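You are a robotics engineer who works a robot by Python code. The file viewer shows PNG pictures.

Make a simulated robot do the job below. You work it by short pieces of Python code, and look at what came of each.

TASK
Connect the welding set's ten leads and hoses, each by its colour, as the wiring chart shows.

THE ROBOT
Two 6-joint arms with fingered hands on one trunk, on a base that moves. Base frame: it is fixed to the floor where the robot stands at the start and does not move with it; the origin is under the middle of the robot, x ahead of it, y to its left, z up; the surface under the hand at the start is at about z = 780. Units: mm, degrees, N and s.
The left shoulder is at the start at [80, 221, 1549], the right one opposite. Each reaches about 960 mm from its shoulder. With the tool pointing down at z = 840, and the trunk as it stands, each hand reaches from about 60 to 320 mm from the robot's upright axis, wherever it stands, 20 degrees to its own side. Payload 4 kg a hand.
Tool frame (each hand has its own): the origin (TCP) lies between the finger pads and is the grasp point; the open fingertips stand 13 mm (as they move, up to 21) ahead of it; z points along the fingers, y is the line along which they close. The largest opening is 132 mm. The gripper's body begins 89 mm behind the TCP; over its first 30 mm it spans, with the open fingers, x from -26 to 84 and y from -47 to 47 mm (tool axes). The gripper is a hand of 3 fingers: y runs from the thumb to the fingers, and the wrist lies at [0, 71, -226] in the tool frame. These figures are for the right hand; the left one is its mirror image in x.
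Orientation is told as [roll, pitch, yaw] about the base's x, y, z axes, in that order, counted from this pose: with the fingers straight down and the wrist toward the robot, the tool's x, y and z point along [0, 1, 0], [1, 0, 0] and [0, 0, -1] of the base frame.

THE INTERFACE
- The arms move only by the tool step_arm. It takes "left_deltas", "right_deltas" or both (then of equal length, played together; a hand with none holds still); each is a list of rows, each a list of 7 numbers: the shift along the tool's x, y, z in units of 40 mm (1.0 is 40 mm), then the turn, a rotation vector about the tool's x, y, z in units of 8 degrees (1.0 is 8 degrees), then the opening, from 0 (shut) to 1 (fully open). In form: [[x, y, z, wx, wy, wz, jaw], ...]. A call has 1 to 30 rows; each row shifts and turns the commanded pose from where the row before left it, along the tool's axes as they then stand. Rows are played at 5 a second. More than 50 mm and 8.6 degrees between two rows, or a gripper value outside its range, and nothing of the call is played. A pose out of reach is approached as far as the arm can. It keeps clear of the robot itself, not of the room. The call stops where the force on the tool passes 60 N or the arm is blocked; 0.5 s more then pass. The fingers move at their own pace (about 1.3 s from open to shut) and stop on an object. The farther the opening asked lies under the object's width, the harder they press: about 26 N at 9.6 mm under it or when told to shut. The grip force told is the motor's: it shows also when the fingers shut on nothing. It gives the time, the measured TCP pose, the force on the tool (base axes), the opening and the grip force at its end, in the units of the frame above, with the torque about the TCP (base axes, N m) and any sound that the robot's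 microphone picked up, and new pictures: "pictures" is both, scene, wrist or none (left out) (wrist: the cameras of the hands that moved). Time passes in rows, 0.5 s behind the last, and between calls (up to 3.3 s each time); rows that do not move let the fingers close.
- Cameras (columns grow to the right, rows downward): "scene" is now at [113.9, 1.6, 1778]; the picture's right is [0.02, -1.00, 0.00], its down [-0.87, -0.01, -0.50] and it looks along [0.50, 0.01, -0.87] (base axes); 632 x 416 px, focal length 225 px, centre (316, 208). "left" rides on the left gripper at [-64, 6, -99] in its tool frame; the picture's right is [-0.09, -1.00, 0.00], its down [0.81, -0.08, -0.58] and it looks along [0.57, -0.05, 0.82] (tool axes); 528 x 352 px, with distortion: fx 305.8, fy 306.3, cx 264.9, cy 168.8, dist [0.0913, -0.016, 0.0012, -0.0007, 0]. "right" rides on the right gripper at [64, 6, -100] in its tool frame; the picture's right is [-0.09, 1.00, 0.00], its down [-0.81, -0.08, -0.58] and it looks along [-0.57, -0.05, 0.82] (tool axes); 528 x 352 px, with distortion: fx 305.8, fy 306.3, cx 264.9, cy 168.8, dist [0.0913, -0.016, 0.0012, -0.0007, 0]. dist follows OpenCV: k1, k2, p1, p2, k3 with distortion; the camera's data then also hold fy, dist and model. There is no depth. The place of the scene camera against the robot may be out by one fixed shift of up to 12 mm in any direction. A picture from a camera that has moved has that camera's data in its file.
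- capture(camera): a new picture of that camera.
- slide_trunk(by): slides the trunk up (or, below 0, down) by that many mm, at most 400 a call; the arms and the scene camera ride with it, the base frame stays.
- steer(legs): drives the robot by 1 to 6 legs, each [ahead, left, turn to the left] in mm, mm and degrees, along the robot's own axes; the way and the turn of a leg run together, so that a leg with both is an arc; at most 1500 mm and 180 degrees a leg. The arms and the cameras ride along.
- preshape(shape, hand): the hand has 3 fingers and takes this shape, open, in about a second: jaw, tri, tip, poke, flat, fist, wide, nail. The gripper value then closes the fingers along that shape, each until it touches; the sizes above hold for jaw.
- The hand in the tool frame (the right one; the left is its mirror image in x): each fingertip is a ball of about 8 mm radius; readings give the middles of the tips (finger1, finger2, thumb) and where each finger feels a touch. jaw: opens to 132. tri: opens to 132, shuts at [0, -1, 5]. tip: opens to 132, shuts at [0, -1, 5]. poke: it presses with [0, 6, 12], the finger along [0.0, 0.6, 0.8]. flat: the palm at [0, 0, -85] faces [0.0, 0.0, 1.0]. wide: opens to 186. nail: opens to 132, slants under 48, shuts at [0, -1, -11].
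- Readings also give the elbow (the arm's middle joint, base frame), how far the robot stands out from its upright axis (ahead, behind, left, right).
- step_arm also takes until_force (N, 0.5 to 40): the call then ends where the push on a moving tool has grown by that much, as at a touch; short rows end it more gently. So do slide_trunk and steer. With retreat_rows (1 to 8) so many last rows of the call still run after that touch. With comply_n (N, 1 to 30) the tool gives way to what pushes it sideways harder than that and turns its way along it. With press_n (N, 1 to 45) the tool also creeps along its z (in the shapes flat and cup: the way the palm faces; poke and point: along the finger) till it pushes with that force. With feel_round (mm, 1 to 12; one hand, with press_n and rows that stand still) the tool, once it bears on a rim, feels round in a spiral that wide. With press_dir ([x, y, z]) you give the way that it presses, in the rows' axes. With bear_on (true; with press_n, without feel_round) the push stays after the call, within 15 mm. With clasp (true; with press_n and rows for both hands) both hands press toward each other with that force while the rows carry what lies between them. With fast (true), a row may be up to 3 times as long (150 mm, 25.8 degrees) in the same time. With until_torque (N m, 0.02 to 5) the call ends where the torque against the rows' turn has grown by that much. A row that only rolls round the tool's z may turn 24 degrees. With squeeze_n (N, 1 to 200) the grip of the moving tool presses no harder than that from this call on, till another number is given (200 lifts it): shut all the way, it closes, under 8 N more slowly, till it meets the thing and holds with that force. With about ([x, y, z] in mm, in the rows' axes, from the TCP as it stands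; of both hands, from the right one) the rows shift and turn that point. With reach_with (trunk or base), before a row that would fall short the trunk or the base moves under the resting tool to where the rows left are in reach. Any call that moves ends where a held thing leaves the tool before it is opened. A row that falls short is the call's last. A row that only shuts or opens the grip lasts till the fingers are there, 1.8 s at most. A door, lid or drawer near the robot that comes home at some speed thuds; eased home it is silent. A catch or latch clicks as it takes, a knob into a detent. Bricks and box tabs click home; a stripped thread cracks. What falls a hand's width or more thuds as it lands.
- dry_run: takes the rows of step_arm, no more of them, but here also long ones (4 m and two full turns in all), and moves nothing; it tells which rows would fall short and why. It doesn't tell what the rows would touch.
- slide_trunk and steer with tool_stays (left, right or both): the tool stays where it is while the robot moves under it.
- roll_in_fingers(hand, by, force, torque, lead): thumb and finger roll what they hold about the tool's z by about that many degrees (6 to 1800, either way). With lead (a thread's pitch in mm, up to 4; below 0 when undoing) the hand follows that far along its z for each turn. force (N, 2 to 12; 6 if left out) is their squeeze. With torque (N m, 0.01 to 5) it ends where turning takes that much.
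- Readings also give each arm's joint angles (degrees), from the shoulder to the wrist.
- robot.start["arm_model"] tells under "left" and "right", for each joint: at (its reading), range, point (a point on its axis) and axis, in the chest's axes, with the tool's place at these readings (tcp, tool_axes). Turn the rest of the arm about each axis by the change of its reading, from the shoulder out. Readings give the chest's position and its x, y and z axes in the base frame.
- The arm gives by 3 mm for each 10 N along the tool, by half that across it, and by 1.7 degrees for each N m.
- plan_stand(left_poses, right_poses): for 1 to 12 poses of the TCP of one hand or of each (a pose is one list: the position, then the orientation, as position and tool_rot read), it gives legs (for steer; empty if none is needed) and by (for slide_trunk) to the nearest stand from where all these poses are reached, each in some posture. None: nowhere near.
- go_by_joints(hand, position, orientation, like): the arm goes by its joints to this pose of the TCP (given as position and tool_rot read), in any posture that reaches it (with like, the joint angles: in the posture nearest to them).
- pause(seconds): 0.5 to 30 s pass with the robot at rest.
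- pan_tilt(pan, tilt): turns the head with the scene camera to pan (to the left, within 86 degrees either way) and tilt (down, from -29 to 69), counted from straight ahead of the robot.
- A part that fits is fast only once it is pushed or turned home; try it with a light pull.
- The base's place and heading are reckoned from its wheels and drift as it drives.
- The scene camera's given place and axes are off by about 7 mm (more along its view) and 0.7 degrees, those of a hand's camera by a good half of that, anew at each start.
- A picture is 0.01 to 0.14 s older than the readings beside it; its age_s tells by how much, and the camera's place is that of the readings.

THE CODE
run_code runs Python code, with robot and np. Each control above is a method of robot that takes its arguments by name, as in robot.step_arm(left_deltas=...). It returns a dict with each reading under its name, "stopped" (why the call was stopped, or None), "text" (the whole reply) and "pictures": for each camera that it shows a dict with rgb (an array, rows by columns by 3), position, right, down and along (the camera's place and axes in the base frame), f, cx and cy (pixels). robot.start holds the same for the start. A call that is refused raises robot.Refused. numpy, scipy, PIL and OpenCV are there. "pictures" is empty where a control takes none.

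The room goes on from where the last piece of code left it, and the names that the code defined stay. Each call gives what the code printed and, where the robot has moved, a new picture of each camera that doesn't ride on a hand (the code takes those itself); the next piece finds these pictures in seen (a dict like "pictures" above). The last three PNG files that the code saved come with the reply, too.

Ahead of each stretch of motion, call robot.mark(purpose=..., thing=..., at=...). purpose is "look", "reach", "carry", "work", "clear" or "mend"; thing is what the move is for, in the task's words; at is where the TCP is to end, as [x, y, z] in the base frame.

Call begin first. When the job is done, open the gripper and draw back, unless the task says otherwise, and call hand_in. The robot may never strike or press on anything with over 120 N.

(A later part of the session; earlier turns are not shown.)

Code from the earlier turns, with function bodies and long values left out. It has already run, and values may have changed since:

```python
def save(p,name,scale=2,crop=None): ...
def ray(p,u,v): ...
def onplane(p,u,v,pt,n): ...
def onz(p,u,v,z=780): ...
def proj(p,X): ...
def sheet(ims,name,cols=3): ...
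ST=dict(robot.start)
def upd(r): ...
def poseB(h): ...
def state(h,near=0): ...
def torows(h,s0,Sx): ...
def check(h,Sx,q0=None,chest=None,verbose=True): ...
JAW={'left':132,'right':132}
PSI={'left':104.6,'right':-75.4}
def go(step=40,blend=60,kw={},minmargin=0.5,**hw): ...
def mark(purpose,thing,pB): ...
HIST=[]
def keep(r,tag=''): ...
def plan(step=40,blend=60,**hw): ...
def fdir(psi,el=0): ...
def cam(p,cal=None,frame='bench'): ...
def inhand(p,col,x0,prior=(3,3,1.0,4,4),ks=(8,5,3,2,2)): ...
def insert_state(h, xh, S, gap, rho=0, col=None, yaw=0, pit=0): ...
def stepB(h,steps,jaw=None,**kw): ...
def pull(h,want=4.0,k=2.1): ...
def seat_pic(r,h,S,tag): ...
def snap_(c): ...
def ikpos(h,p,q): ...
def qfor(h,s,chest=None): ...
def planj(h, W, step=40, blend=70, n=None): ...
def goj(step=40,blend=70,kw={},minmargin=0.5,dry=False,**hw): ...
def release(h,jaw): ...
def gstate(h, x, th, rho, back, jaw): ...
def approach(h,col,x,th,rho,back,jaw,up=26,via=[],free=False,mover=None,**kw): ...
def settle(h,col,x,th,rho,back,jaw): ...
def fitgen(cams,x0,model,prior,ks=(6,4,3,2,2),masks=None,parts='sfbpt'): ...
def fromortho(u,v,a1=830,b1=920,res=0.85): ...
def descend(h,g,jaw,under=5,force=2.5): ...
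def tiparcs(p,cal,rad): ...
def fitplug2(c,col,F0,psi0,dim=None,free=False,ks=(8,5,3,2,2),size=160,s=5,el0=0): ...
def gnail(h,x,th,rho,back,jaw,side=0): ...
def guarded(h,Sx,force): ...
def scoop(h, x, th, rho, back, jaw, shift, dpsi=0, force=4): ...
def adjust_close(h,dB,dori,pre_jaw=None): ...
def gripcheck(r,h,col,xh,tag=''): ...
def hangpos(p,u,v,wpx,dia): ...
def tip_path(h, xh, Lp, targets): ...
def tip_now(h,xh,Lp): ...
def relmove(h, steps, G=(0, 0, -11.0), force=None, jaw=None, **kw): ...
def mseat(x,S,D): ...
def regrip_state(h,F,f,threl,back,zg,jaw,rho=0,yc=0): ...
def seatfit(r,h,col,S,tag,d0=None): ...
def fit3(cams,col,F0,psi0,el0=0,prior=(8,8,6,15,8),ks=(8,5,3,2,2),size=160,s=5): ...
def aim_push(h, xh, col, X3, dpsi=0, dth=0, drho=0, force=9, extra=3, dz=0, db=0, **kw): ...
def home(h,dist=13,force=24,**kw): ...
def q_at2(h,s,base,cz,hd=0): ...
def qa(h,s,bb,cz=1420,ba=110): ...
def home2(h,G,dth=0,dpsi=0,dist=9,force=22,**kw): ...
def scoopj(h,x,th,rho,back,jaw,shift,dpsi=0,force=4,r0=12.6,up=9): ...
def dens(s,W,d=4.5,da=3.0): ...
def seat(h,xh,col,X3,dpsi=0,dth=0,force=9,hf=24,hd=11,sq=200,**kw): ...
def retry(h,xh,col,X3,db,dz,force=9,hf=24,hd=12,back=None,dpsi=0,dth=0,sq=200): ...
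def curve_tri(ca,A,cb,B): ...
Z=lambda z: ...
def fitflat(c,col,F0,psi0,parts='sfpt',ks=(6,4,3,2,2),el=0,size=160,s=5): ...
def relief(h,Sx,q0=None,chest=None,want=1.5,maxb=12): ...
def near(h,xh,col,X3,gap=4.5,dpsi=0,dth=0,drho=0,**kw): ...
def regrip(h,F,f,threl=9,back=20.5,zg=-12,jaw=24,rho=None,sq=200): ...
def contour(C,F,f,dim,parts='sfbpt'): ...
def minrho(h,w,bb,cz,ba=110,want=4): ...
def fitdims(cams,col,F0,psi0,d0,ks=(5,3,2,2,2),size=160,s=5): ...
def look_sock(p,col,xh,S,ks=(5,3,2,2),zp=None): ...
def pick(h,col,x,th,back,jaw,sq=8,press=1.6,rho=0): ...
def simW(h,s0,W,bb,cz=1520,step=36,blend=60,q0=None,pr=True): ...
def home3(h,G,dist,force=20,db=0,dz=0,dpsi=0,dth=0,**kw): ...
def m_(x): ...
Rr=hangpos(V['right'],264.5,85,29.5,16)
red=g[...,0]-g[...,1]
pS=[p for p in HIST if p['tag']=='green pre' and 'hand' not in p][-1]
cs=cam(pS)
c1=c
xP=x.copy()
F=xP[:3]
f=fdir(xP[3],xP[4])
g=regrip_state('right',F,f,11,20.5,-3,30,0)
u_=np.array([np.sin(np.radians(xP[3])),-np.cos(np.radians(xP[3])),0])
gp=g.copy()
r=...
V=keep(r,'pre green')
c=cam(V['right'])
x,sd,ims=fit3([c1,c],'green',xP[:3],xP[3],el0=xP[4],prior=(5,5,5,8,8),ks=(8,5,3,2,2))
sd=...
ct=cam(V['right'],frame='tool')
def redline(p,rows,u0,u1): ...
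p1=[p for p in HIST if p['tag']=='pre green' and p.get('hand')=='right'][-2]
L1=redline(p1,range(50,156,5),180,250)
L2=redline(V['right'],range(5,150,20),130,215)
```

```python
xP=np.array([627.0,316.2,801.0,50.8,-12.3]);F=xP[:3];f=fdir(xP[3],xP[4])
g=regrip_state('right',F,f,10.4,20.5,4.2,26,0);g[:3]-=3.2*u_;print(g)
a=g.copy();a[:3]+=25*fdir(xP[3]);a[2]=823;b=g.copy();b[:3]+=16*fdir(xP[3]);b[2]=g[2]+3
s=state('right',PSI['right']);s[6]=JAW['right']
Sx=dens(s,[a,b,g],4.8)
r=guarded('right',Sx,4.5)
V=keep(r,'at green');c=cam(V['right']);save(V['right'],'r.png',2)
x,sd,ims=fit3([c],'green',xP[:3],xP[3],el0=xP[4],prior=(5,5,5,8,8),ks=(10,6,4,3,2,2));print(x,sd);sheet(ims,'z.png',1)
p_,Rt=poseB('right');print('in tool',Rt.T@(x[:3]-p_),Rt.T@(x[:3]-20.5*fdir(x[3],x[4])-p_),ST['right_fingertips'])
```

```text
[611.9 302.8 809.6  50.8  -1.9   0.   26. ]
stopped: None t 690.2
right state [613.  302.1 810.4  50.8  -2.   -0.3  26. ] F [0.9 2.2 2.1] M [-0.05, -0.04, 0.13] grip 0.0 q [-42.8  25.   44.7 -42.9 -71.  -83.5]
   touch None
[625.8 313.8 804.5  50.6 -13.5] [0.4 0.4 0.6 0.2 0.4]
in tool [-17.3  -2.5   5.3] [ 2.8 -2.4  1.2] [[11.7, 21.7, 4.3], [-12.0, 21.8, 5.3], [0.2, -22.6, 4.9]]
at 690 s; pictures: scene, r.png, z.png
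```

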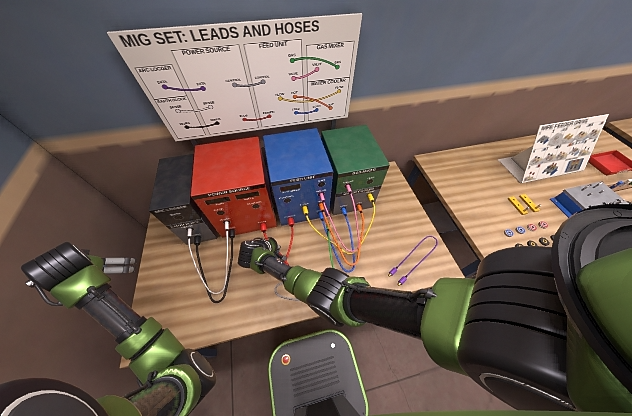

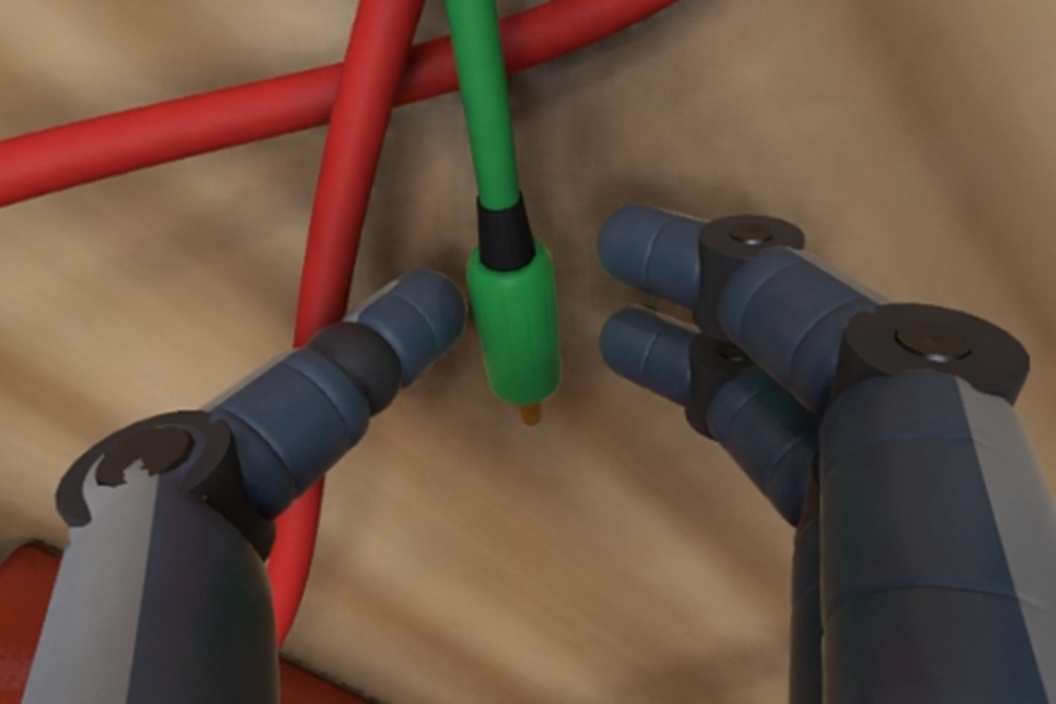

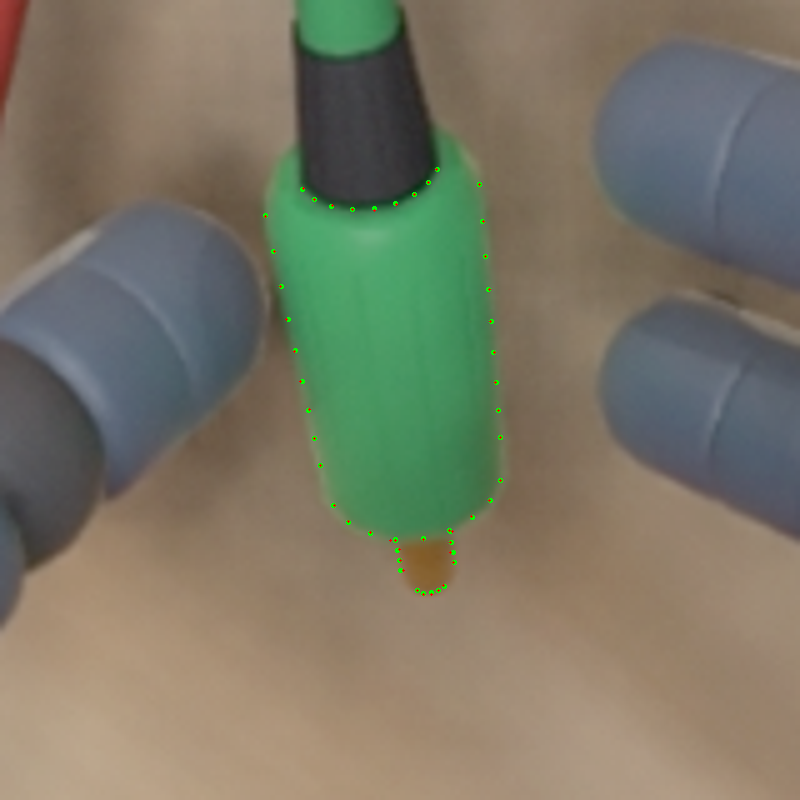

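```python
P3=[p for p in HIST if p['tag'] in('pre green','at green') and p.get('hand')=='right'][-3:];C3=[cam(p) for p in P3]
m3=lambda x:(x[:3],fdir(x[3],x[4]),[8.0*x[5],34.6*x[5],2.6*x[5],16.3*x[5],5.3*x[5]])
for cs_ in (C3,C3[1:]):
    x_,sd,obs=fitgen(cs_,[*x,1.0],m3,[5,5,5,8,8,.05],(5,3,2,2));print(np.round(x_,2).tolist(),'grip pt in tool',Rt.T@(x_[:3]-20.5*fdir(x_[3],x_[4])-p_))
```

```text
[627.85, 316.44, 799.26, 50.96, -12.52, 1.02] grip pt in tool [-0.7 -2.4  6.7]
[627.63, 316.13, 800.58, 50.78, -12.38, 1.01] grip pt in tool [-0.3 -2.4  5.4]
at 690 s; pictures: none, as the robot has not moved
```

```python
r=relmove('right',[[0,0,0,0,0,0,0]]*3,squeeze_n=12)
xh,im=gripcheck(r,'right','green',[-20,0,8,0,11],'green closed');sheet([im],'z.png',1)
```

```text
stopped: None t 691.9
right state [612.7 301.5 810.7  50.7  -1.9  -0.1   3.1] F [-0.1 -0.3  3.7] M [-0.01, -0.04, 0.0] grip 5.1 q [-42.8  25.   44.7 -42.8 -71.1 -83.5]
   touch [[9.4, 5.2, 8.8], [-7.0, 8.3, 13.5], [3.4, -5.2, 11.8]] tips [[11.7, 9.8, 5.0], [-12.3, 8.8, 5.5], [0.5, -7.5, 3.7]] front 658.0
   inhand [-16.9   3.1  10.1   7.2  17.2] axis beyond tips [-3.1, 3.1, 0.6] tips [[11.7, 9.8, 5.0], [-12.3, 8.8, 5.5], [0.5, -7.5, 3.7]] touch [[9.4, 5.2, 8.8], [-7.0, 8.3, 13.5], [3.4, -5.2, 11.8]]
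at 692 s; pictures: scene, z.png
```

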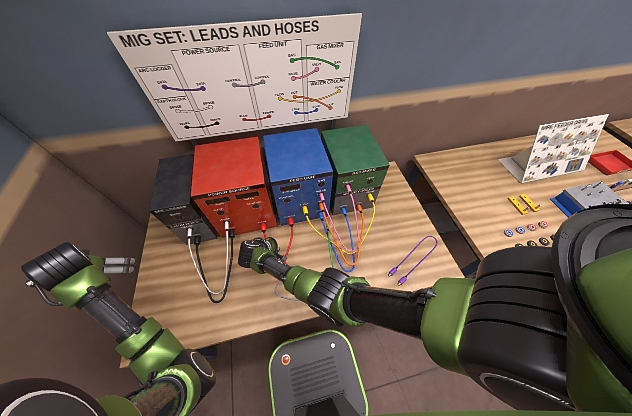

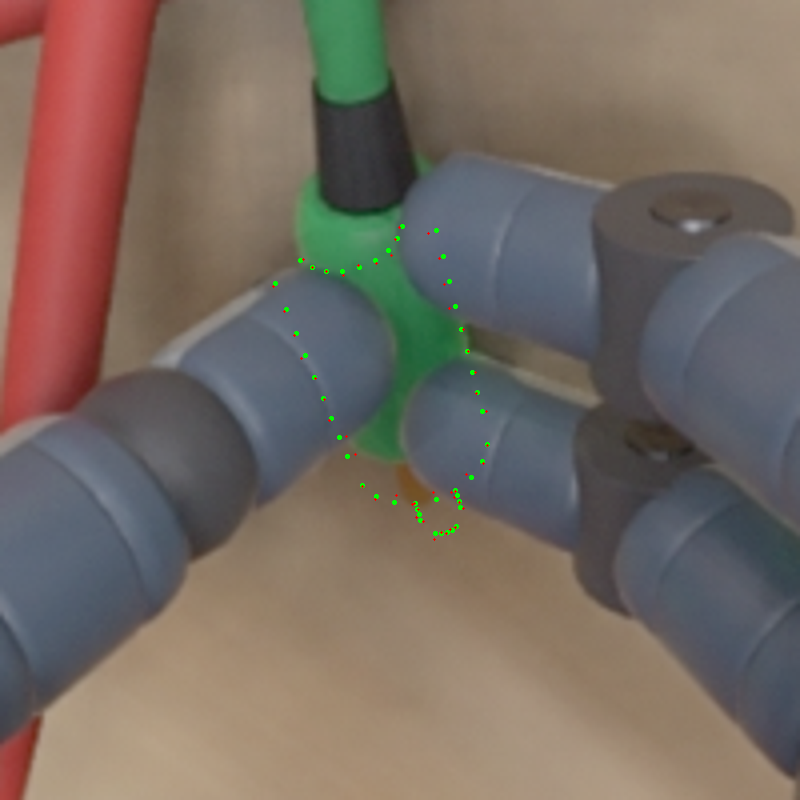

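```python
r=relmove('right',[[0,0,0,0,0,0,26]]*2)
V=keep(r,'at green');c=cam(V['right']);save(V['right'],'r.png',2)
x,sd,ims=fit3([c],'green',[627,316,798],51,el0=-12,prior=(6,6,6,8,8),ks=(10,6,4,3,2,2));print(x,sd);sheet(ims,'z.png',1)
p_,Rt=poseB('right');print('in tool',Rt.T@(x[:3]-p_),Rt.T@(x[:3]-20.5*fdir(x[3],x[4])-p_),ST['right_fingertips'])
```

```text
stopped: None t 693.7
right state [611.  301.3 809.5  50.5  -2.1  -0.2  26.9] F [-3.3 -0.1 -0.2] M [-0.03, -0.05, -0.08] grip 0.2 q [-42.8  25.   44.4 -42.8 -71.1 -83.2]
   touch None tips [[12.0, 20.6, 5.7], [-12.1, 21.1, 4.7], [1.0, -23.4, 3.9]] front 665.0
[637.  316.  781.1  47.4 -30.2] [0.8 0.7 1.3 0.3 0.5]
in tool [-28.9 -10.7  27.4] [-10.8  -9.7  17.8] [[12.0, 20.6, 5.7], [-12.1, 21.1, 4.7], [1.0, -23.4, 3.9]]
at 694 s; pictures: scene, r.png, z.png
```

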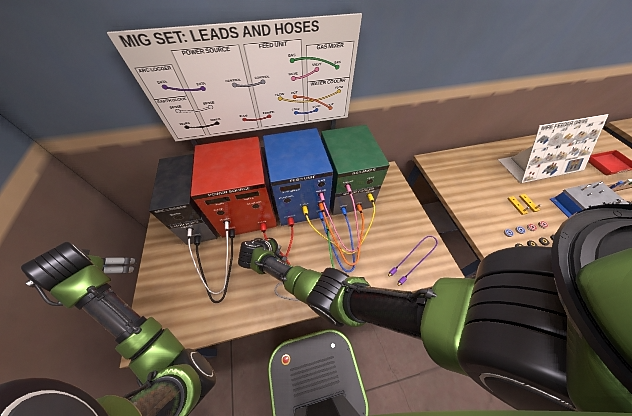

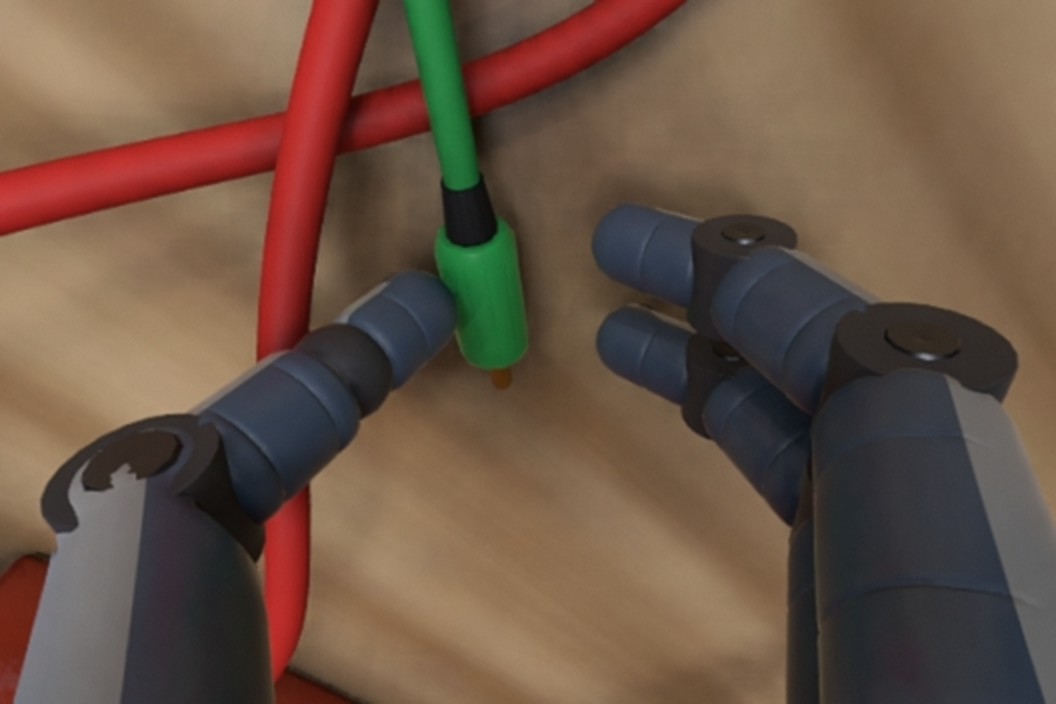

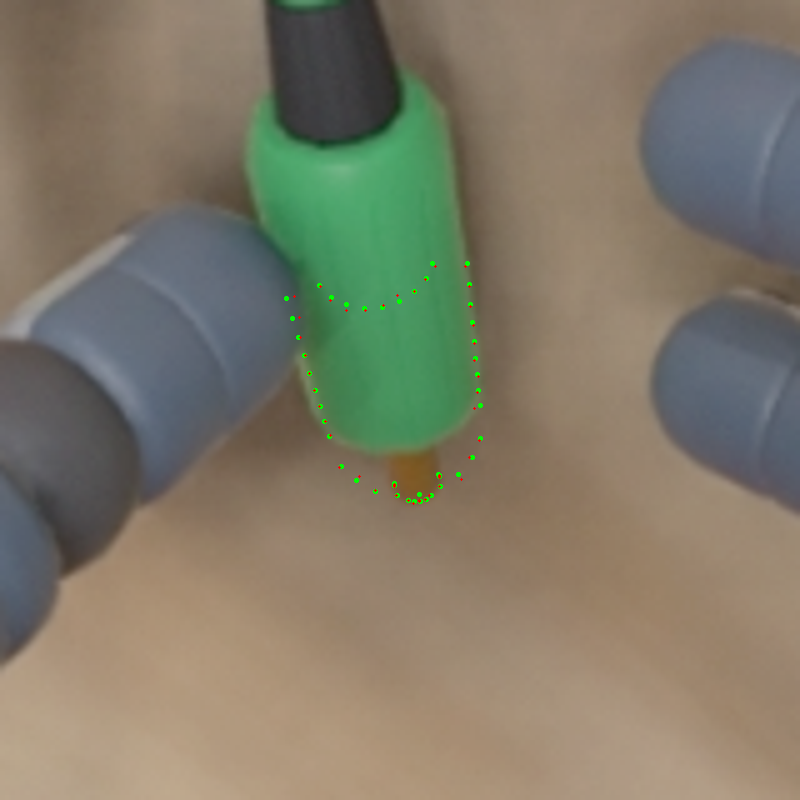

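```python
for zf in (788,792,796):
    F0=onz(c,247,172,zf);x,sd,ims=fit3([c],'green',F0,51,el0=-14,prior=(6,6,6,8,8),ks=(6,4,3,2,2));print(x,sd,'grip pt',Rt.T@(x[:3]-20.5*fdir(x[3],x[4])-p_),'pin tip z',(x[:3]+16.3*fdir(x[3],x[4]))[2].round(1))
sheet(ims,'z.png',1)
```

```text
[629.2 308.1 790.1  50.2 -16.2] [0.5 0.4 0.8 0.2 0.5] grip pt [ 2.4 -9.7 13.8] pin tip z 785.5
[629.1 307.9 790.4  50.2 -16.4] [0.4 0.4 0.8 0.2 0.5] grip pt [ 2.6 -9.6 13.4] pin tip z 785.8
[629.1 307.9 790.5  50.2 -16.3] [0.5 0.4 0.8 0.2 0.5] grip pt [ 2.6 -9.6 13.4] pin tip z 785.9
at 694 s; pictures: z.png
```

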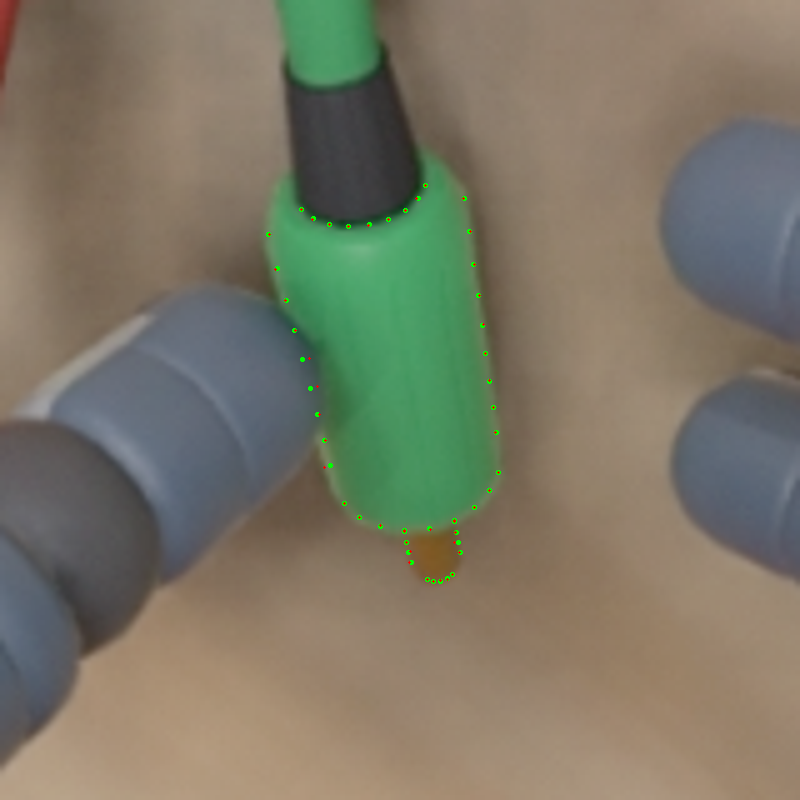

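```python
al=fdir(50.3)
st=[[*(u_[:2]*2.5+al[:2]*0.3),-0.5,0,0,0],[*(u_[:2]*2.0),-2.5,0,0,0]]+[[0,0,-2.5,0,0,0]]*3+[[0,0,-1.3,0,0,0]]*5
r=relmove('right',st,G=(0,0,5),force=6)
V=keep(r,'at green');c=cam(V['right']);save(V['right'],'r.png',2);p_,Rt=poseB('right')
F0=p_+Rt@[-20,-5,8]
x,sd,ims=fit3([c],'green',F0,50,el0=-12,prior=(6,6,6,8,8),ks=(12,8,5,3,2,2));print(x,'grip pt',Rt.T@(x[:3]-20.5*fdir(x[3],x[4])-p_));sheet(ims,'z.png',1)
print('tip heights',np.array([p_+Rt@np.array(t) for t in ST['right_fingertips']])[:,2])
```

```text
stopped: stopped in row 10 (right hand): the force on the tool changed by as much as was asked; the commanded pose now lies on the row's line, as far along as the tool got t 697.1
   stopped in row 10 (right hand): the force on the tool changed by as much as was asked; the commanded pose now lies on the row's line, as far along as the tool got
right state [614.3 300.4 794.2  50.6  -2.   -0.2  25.7] F [-3.7  1.1  2.6] M [-0.04, -0.09, -0.09] grip 0.1 q [-42.4  27.3  38.  -44.  -67.8 -80.4]
   touch None tips [[12.0, 20.6, 5.7], [-12.1, 21.1, 4.7], [-0.2, -23.4, 4.3]] front 668.0
[627.8 310.  790.7  52.4 -12.7] grip pt [ 4.  -4.9 -0.8]
tip heights [788.9 789.  790. ]
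at 697 s; pictures: scene, r.png, z.png
```

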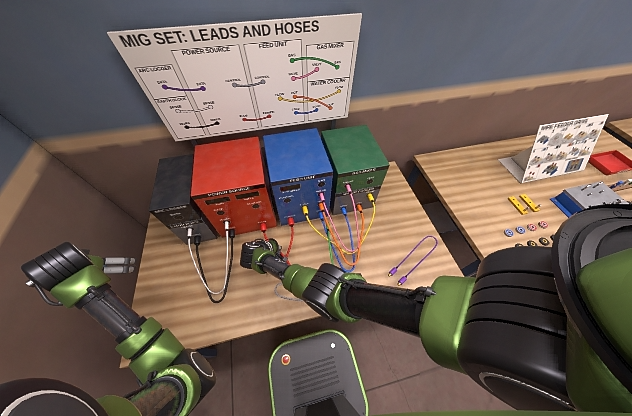

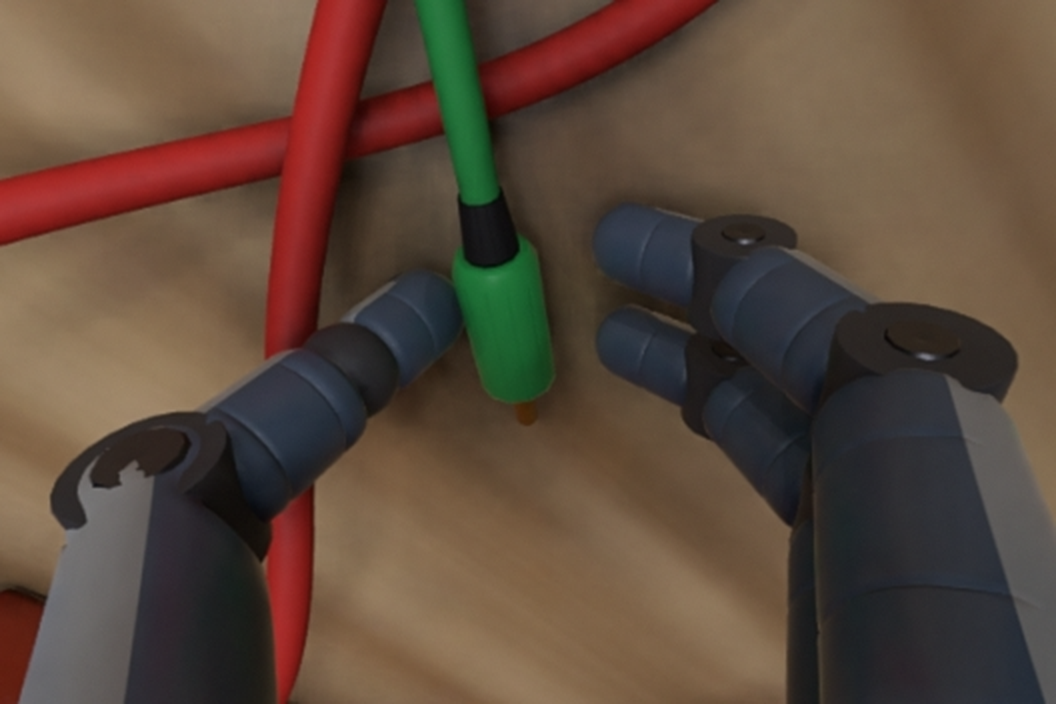

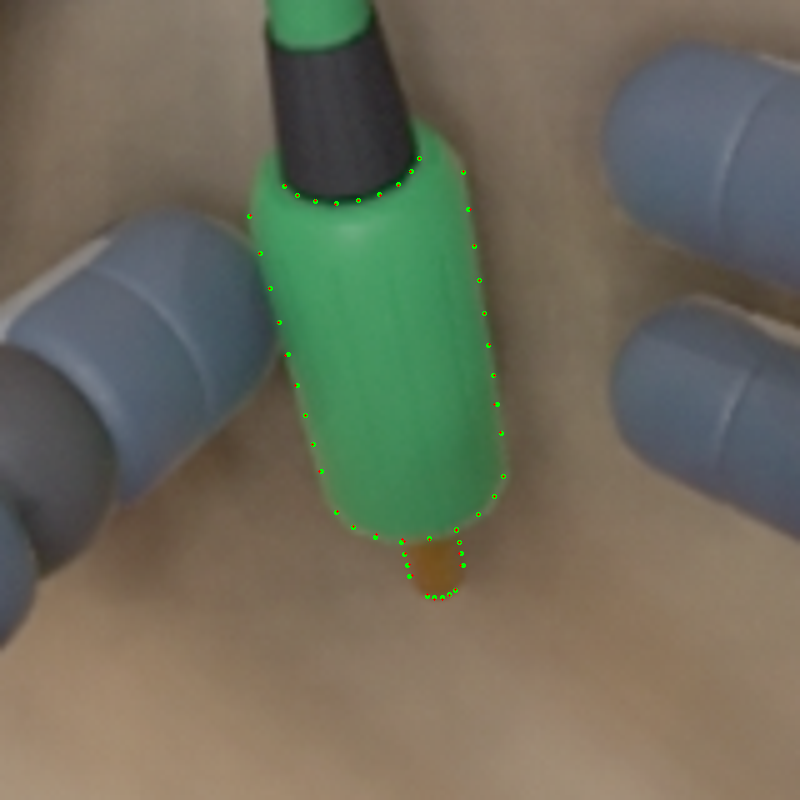

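```python
r=relmove('right',[[*(-al[:2]*2.5),0.4,1.2,0,0,22]]+[[0,0,0,0,0,0,0]]*3,G=(0,0,5),squeeze_n=12);PSI['right']=state('right',PSI['right'])[3]
xh,im=gripcheck(r,'right','green',[-19,0,4,0,10],'green closed');sheet([im],'z.png',1)
```

```text
stopped: None t 698.9
right state [615.1 297.7 795.7  52.1  -1.7  -0.2  17.3] F [0.2 0.8 2. ] M [-0.06, -0.05, 0.08] grip 12.0 q [-42.3  25.8  40.6 -44.  -67.2 -82.2]
   touch [[10.7, 8.2, 4.3], [-11.3, 9.1, 4.4], [-0.4, -8.0, 3.0]] tips [[12.0, 14.4, 4.0], [-12.0, 15.1, 5.2], [-0.5, -14.4, 3.2]] front 666.0
   inhand [-17.6   1.3   5.3   1.1   9.9] axis beyond tips [-3.7, -0.8, -0.9] tips [[12.0, 14.4, 4.0], [-12.0, 15.1, 5.2], [-0.5, -14.4, 3.2]] touch [[10.7, 8.2, 4.3], [-11.3, 9.1, 4.4], [-0.4, -8.0, 3.0]]
at 699 s; pictures: scene, z.png
```

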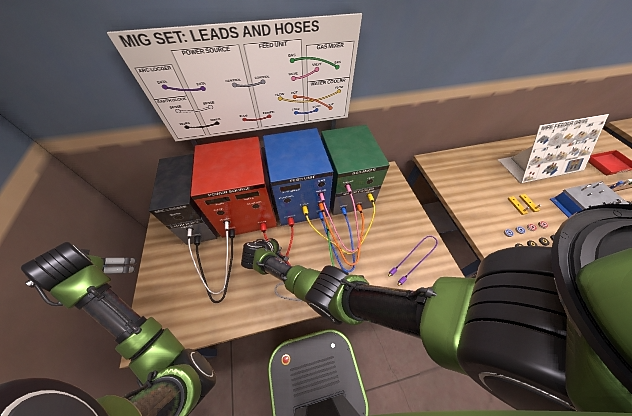

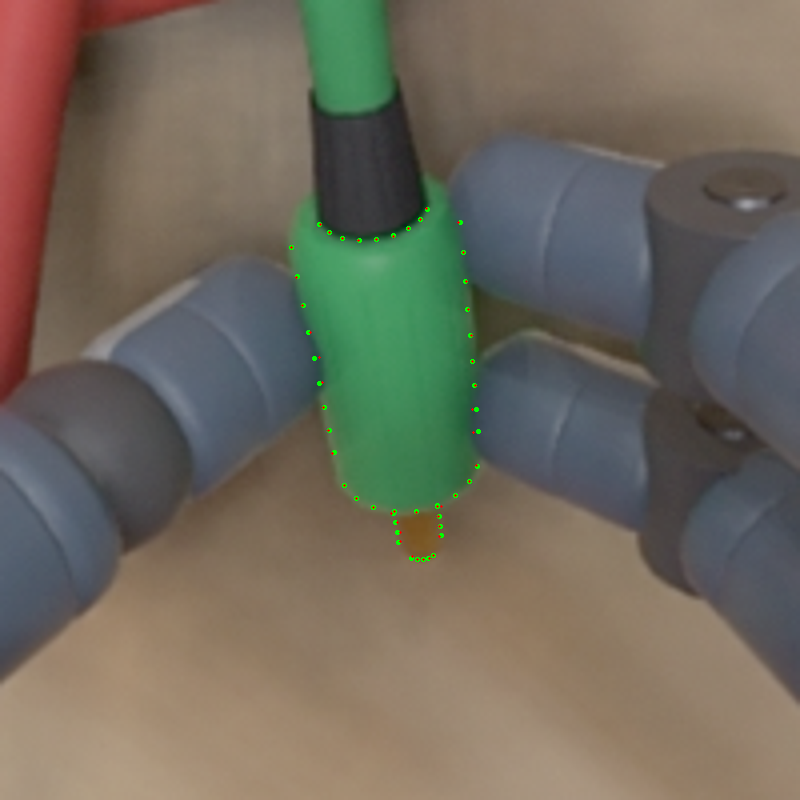

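```python
S=np.array([786.4,47.6,1045.2]);xh=np.array([-18.5,1.3,6.0,1.1,9.9])
gi=insert_state('right',xh,S,16.3+14,0,pit=0.5)
WA=[[612,296,825,52,4,0,0],[585,285,930,48,30,0,0],[555,287,1100,36,58,0,0],[580,290,1300,16,80,0,0],[665,230,1520,2,88,0,0],[702,60,1615,-4,90,0,0],[702,-230,1610,0,90,0,0],[695,-300,1480,8,90,0,0],[692,-300,1410,10,90,0,0]]
WB=[[688,-298,1345,10,88,0,0],[650,-255,1265,8,76,0,0],[635,-120,1170,0,55,0,0],[670,20,1085,-1,28,0,0],gi]
def dry(h,Sx,k=2):
    s=state(h,PSI[h]);s[6]=JAW[h];S2=list(Sx[k-1::k])
    if len(Sx)%k: S2.append(Sx[-1])
    t=robot.dry_run(**{h+'_deltas':torows(h,s,S2)})['text'];print(t.split('\n')[0][:400]);return t.startswith('every row')
pl_=plan(40,70,right=WA+WB);Sx=pl_['right'][0];Q,e,mg=check('right',Sx)
for s_,q in list(zip(Sx,Q))[::2]: print(s_[:6],q)
dry('right',Sx,3)
```

```text
right rows 54 ik err 0.0 min margin 4.6 at 28 [  0.5  43.4 142.4 -41.9 -94.5 -93.9] end [ -11.6   23.2   87.2  -43.  -105.8  -87.4] clear [ 57.2  88.1 112.7  33.2 127.9 280.2 235.7]
[614.2 297.2 804.8  52.1   0.1  -0.1] [-41.8  23.4  46.1 -43.  -67.9 -83.9]
[603.3 292.5 858.6  50.7  12.3  -0. ] [-41.2   9.2  75.1 -40.1 -70.2 -85.6]
[588.8 287.3 917.7  48.2  26.2   0. ] [-41.5  -1.6  94.8 -40.1 -68.3 -80. ]
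[574.6 285.7 988.9  43.8  39.7   0. ] [-44.1  -9.2 109.6 -43.9 -68.3 -69.9]
[ 562.2  286.6 1067.1   38.2   52.3    0. ] [-49.4 -13.6 120.6 -51.9 -72.  -57.9]
[ 561.4  287.7 1146.1   31.3   63.     0. ] [-54.9 -12.7 127.4 -61.3 -79.2 -49.8]
[ 570.6  288.9 1224.7   23.5   71.7    0. ] [-58.7  -7.  130.7 -71.  -87.  -47.7]
[ 584.9  284.9 1302.3   16.4   78.9    0. ] [-59.7   0.9 132.1 -79.6 -91.4 -50.5]
[ 609.3  269.3 1375.9   11.2   82.8    0. ] [-56.7  10.1 133.5 -83.2 -92.1 -58.3]
[ 637.   249.8 1447.4    6.6   85.4    0. ] [-52.5  20.4 133.1 -84.9 -91.6 -66.6]
[ 662.8  217.9 1514.3    2.4   87.7    0. ] [-47.4  30.  132.4 -84.7 -90.4 -74. ]
[ 680.9  157.1 1560.7   -0.6   88.9    0. ] [-39.1  35.9 135.  -79.7 -89.4 -81.9]
[ 694.9   88.  1596.6   -2.8   89.6    0. ] [-28.8  41.1 137.4 -71.7 -90.  -88.8]
[ 701.7   11.3 1613.3   -3.3   90.     0. ] [-15.5  43.6 140.3 -58.9 -92.2 -93.4]
[ 702.   -67.8 1612.8   -2.2   90.     0. ] [  0.5  43.4 142.4 -41.9 -94.5 -93.9]
[ 702.  -147.  1611.4   -1.1   90.     0. ] [ 16.7  43.2 140.6 -24.6 -93.6 -91.6]
[ 701.1 -222.8 1593.6    0.8   90.     0. ] [ 30.9  40.4 136.2  -8.4 -86.8 -89.5]
[ 697.8 -271.5 1532.7    4.8   90.     0. ] [ 40.3  31.5 132.    5.2 -73.7 -91.5]
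[ 694.1 -298.9 1458.8    8.5   90.     0. ] [ 45.8  22.6 126.8  16.4 -60.6 -98.3]
[ 690.1 -299.1 1379.8   10.    89.1    0. ] [  46.9   13.6  123.3   22.3  -50.  -105.6]
[ 670.1 -277.8 1307.4    9.1   82.4    0. ] [  46.2    5.   125.3   20.1  -48.3 -110.2]
[ 648.7 -229.4 1249.3    6.5   72.3    0. ] [  39.9   -3.7  131.5    6.2  -51.6 -106.6]
[ 640.3 -166.2 1202.6    2.8   62.2    0. ] [ 25.8  -9.8 135.5 -16.4 -58.6 -94.5]
[ 642.2 -100.4 1158.7    0.2   51.     0. ] [  9.1  -9.6 134.  -34.3 -72.8 -85.4]
[ 656.5  -34.2 1117.9   -0.6   38.4    0. ] [ -4.2  -2.8 126.1 -42.9 -88.9 -83.7]
[ 685.6   21.7 1078.7   -1.    24.5    0. ] [ -11.3    8.4  110.8  -45.  -101.   -85.1]
[ 730.1   44.  1051.5   -1.1   12.2    0. ] [ -11.6   21.3   90.7  -43.3 -105.5  -87.4]
every row is in reach
at 699 s; pictures: scene
```

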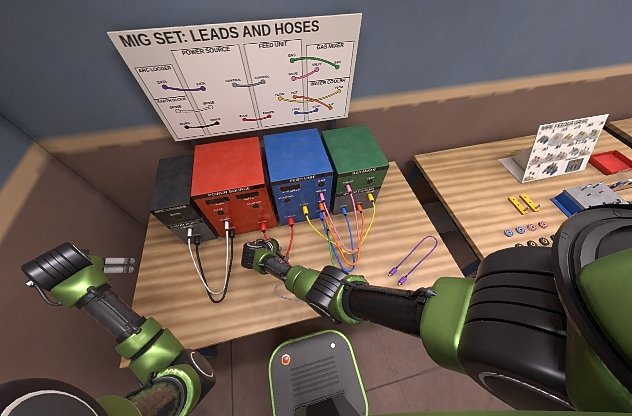

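```python
mark('carry','green lead',insert_state('right',xh,S,0,0))
r=go(step=36,blend=60,right=WA[:3]+[[578,290,1290,17,79,0,0],[615,270,1430,9,86,0,0]],kw=dict(pictures='both',squeeze_n=12))
xh2,im=gripcheck(r,'right','green',xh,'green up');sheet([im],'z.png',1)
save(r['pictures']['scene'],'s.png',2)
```

```text
right rows 22 ik err 0.0 min margin 13.3 at 19 [-57.8  12.5 133.7 -85.1 -92.1 -59.8] end [-56.7  17.  133.5 -86.6 -91.7 -63. ] clear [140.7 159.4 194.8 155.7 176.6 395.7 300.6]
stopped: None t 703.9
right state [ 617.   267.8 1430.8    8.6   85.8    0.2   17.4] F [-0.1 -0.8 -0.7] M [-0.01, 0.03, -0.03] grip 12.1 q [-57.1  17.2 133.6 -87.2 -92.2 -63.3]
   inhand [-18.1   1.1   5.2   0.9   7. ] axis beyond tips [-2.4, 0.6, -0.2] tips [[12.0, 14.4, 4.0], [-12.7, 14.9, 4.0], [-0.5, -14.4, 3.2]] touch [[11.0, 7.8, 4.2], [-11.7, 9.3, 4.9], [0.2, -7.3, 3.7]]
at 704 s; pictures: scene, z.png, s.png
```

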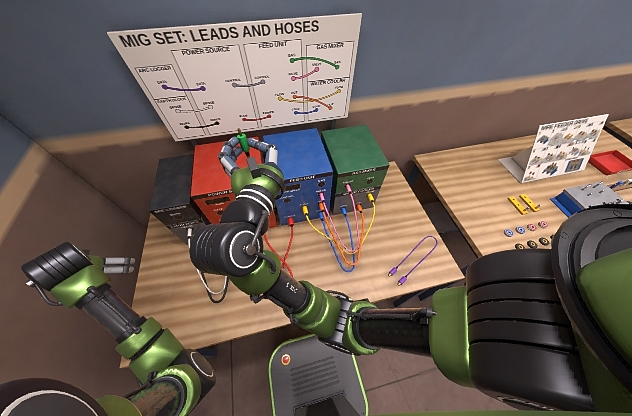

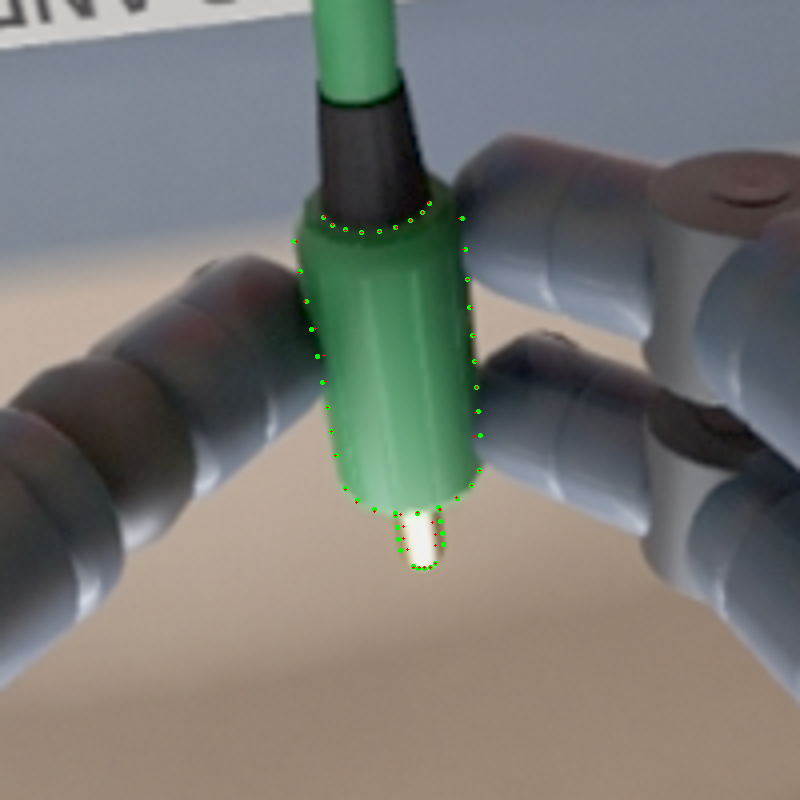

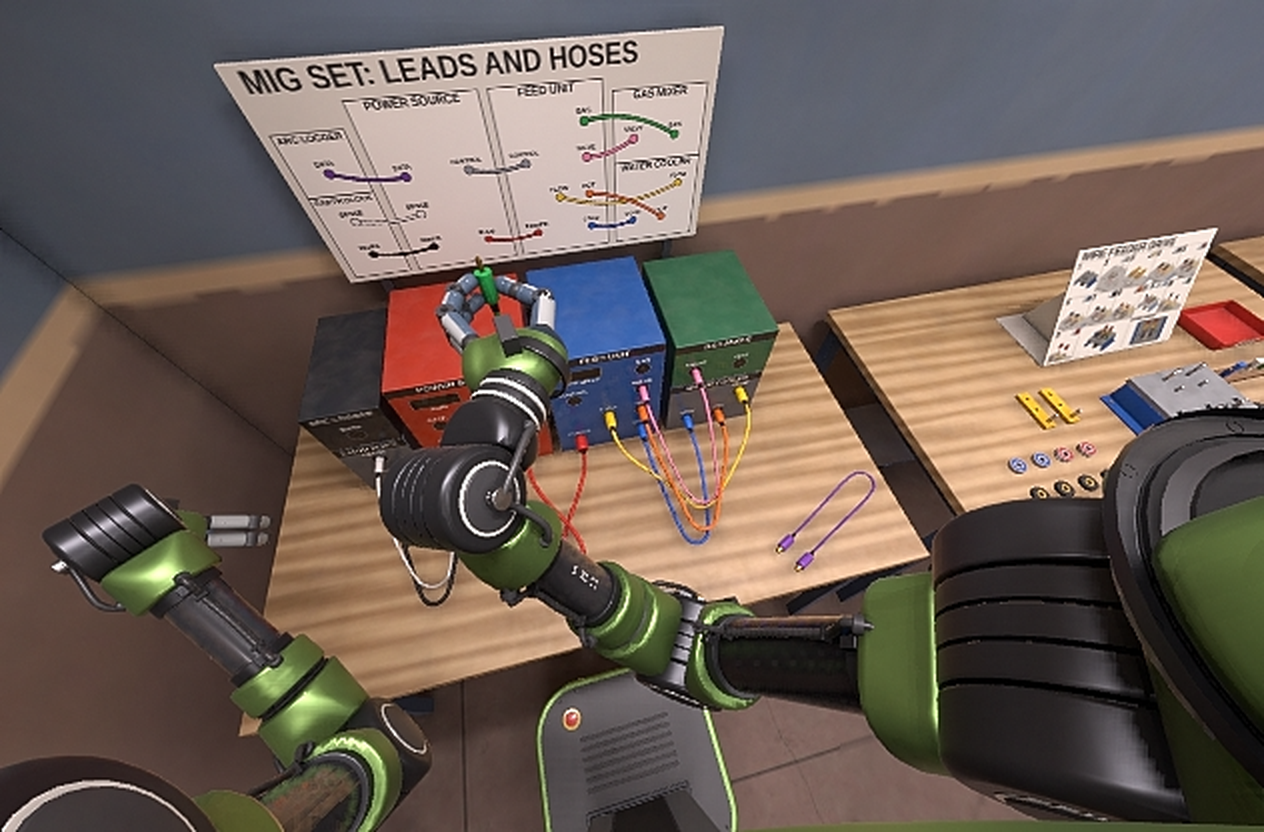

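```python
xh=xh2.copy()
r=go(step=38,blend=70,right=[[668,222,1535,2,88,0,0],[702,60,1618,-4,90,0,0],[702,-225,1615,0,90,0,0],[695,-298,1490,8,90,0,0],[692,-300,1405,10,89,0,0]],kw=dict(pictures='both'))
xh2,im=gripcheck(r,'right','green',xh,'green over');sheet([im],'z.png',1)
save(r['pictures']['scene'],'s.png',2)
```

```text
right rows 24 ik err 0.0 min margin 4.9 at 12 [  2.2  44.2 142.1 -40.1 -95.  -94.1] end [  46.8   16.7  124.3   20.9  -53.8 -103.6] clear [355.6 377.  306.1 313.4 405.3 279.5 410.1]
stopped: None t 713.3
right state [ 695.3 -297.6 1404.4   10.    89.2   -0.3   16.7] F [-0.4  0.8 -0.6] M [0.02, -0.03, -0.02] grip 11.8 q [  46.7   16.2  125.2   20.9  -53.7 -103.6]
   inhand [-17.9   1.1   5.4   0.7   7.2] axis beyond tips [-2.3, -0.6, 0.0] tips [[12.0, 14.4, 4.0], [-12.1, 14.9, 5.3], [-0.5, -14.4, 3.2]] touch [[10.8, 8.6, 3.2], [-12.0, 8.7, 3.1], [-0.5, -8.5, 2.8]]
at 713 s; pictures: scene, z.png, s.png
```

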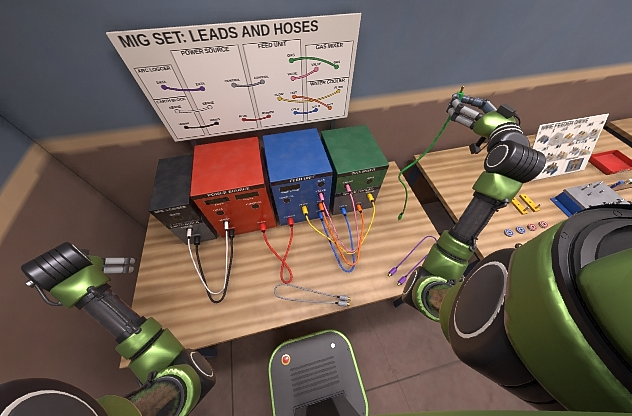

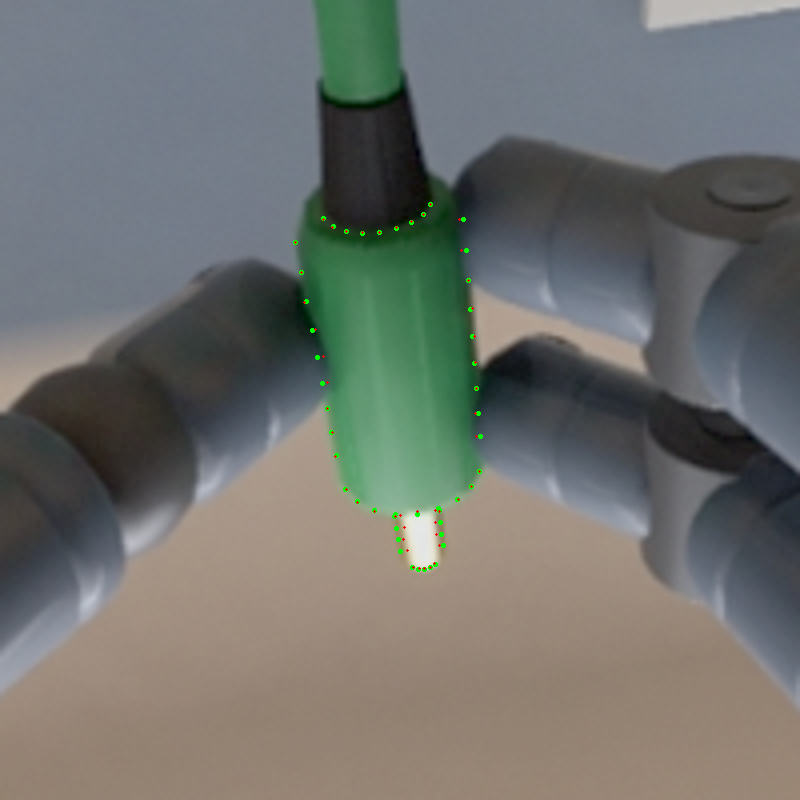

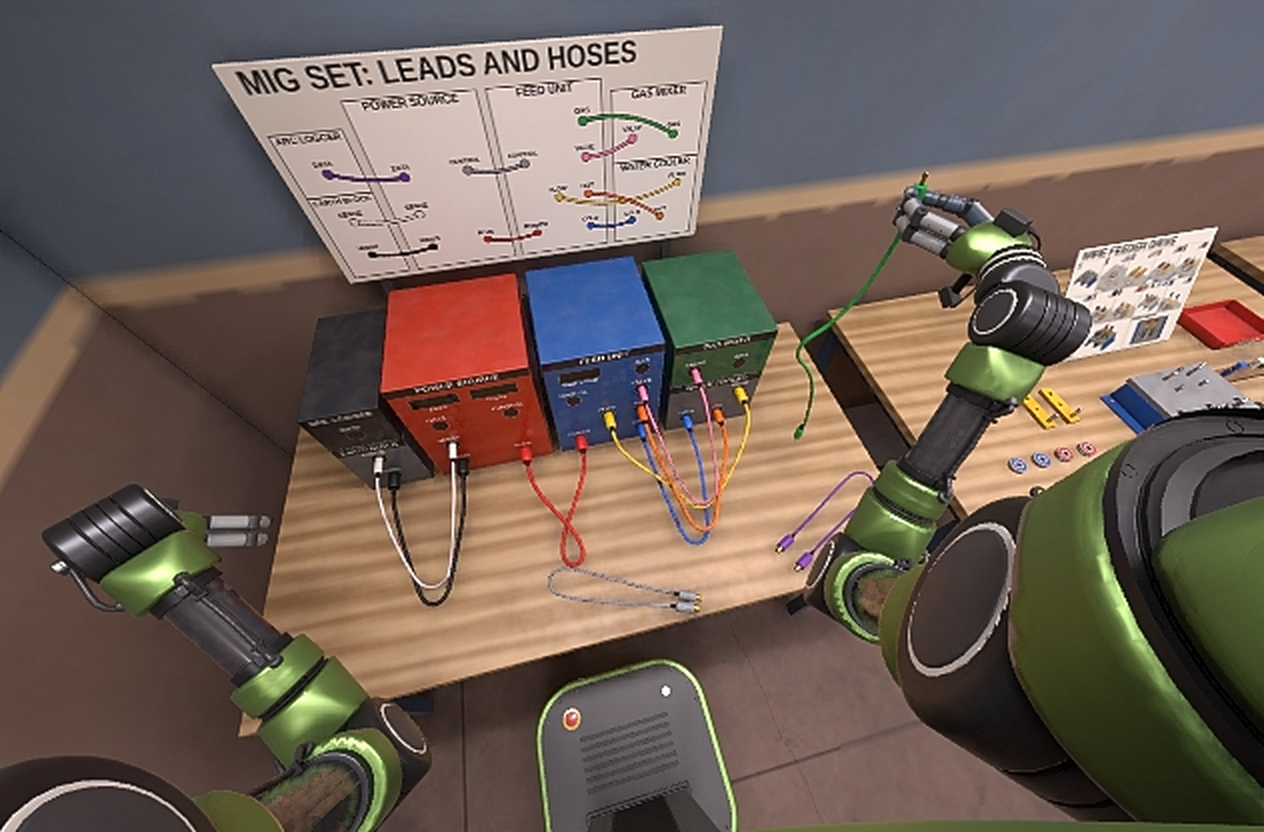

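```python
ps=snap_('scene');save(ps,'s.png',2)
pr=snap_('right');save(pr,'r.png',2)
x,sd,im=inhand(pr,'green',xh2);print(x,xh2)
xh=xh2; S=[786.4,47.6,1045.2]; gi=insert_state('right',xh,S,16.3+14,0,pit=0.5);print(gi)
WB=[[688,-298,1345,10,88,0,0],[650,-255,1265,8,76,0,0],[635,-120,1170,0,55,0,0],[670,20,1085,-1,28,0,0],gi]
pl_=plan(40,60,right=WB);check('right',pl_['right'][0]);print(state('right',10))
```

```text
[-17.9   1.1   5.5   0.8   7.1] [-17.9   1.1   5.4   0.7   7.2]
[ 737.7   46.8 1048.2   -0.7    7.7    0.     0. ]
right rows 17 ik err 0.0 min margin 7.9 at 16 [ -11.7   25.    84.7  -42.8 -107.1  -88.8] end [ -11.7   25.    84.7  -42.8 -107.1  -88.8] clear [ 52.9  84.2 108.6  32.3 124.5 347.1 228.3]
[ 695.3 -297.6 1404.4   10.    89.2   -0.3   16.7]
at 717 s; pictures: s.png, r.png
```

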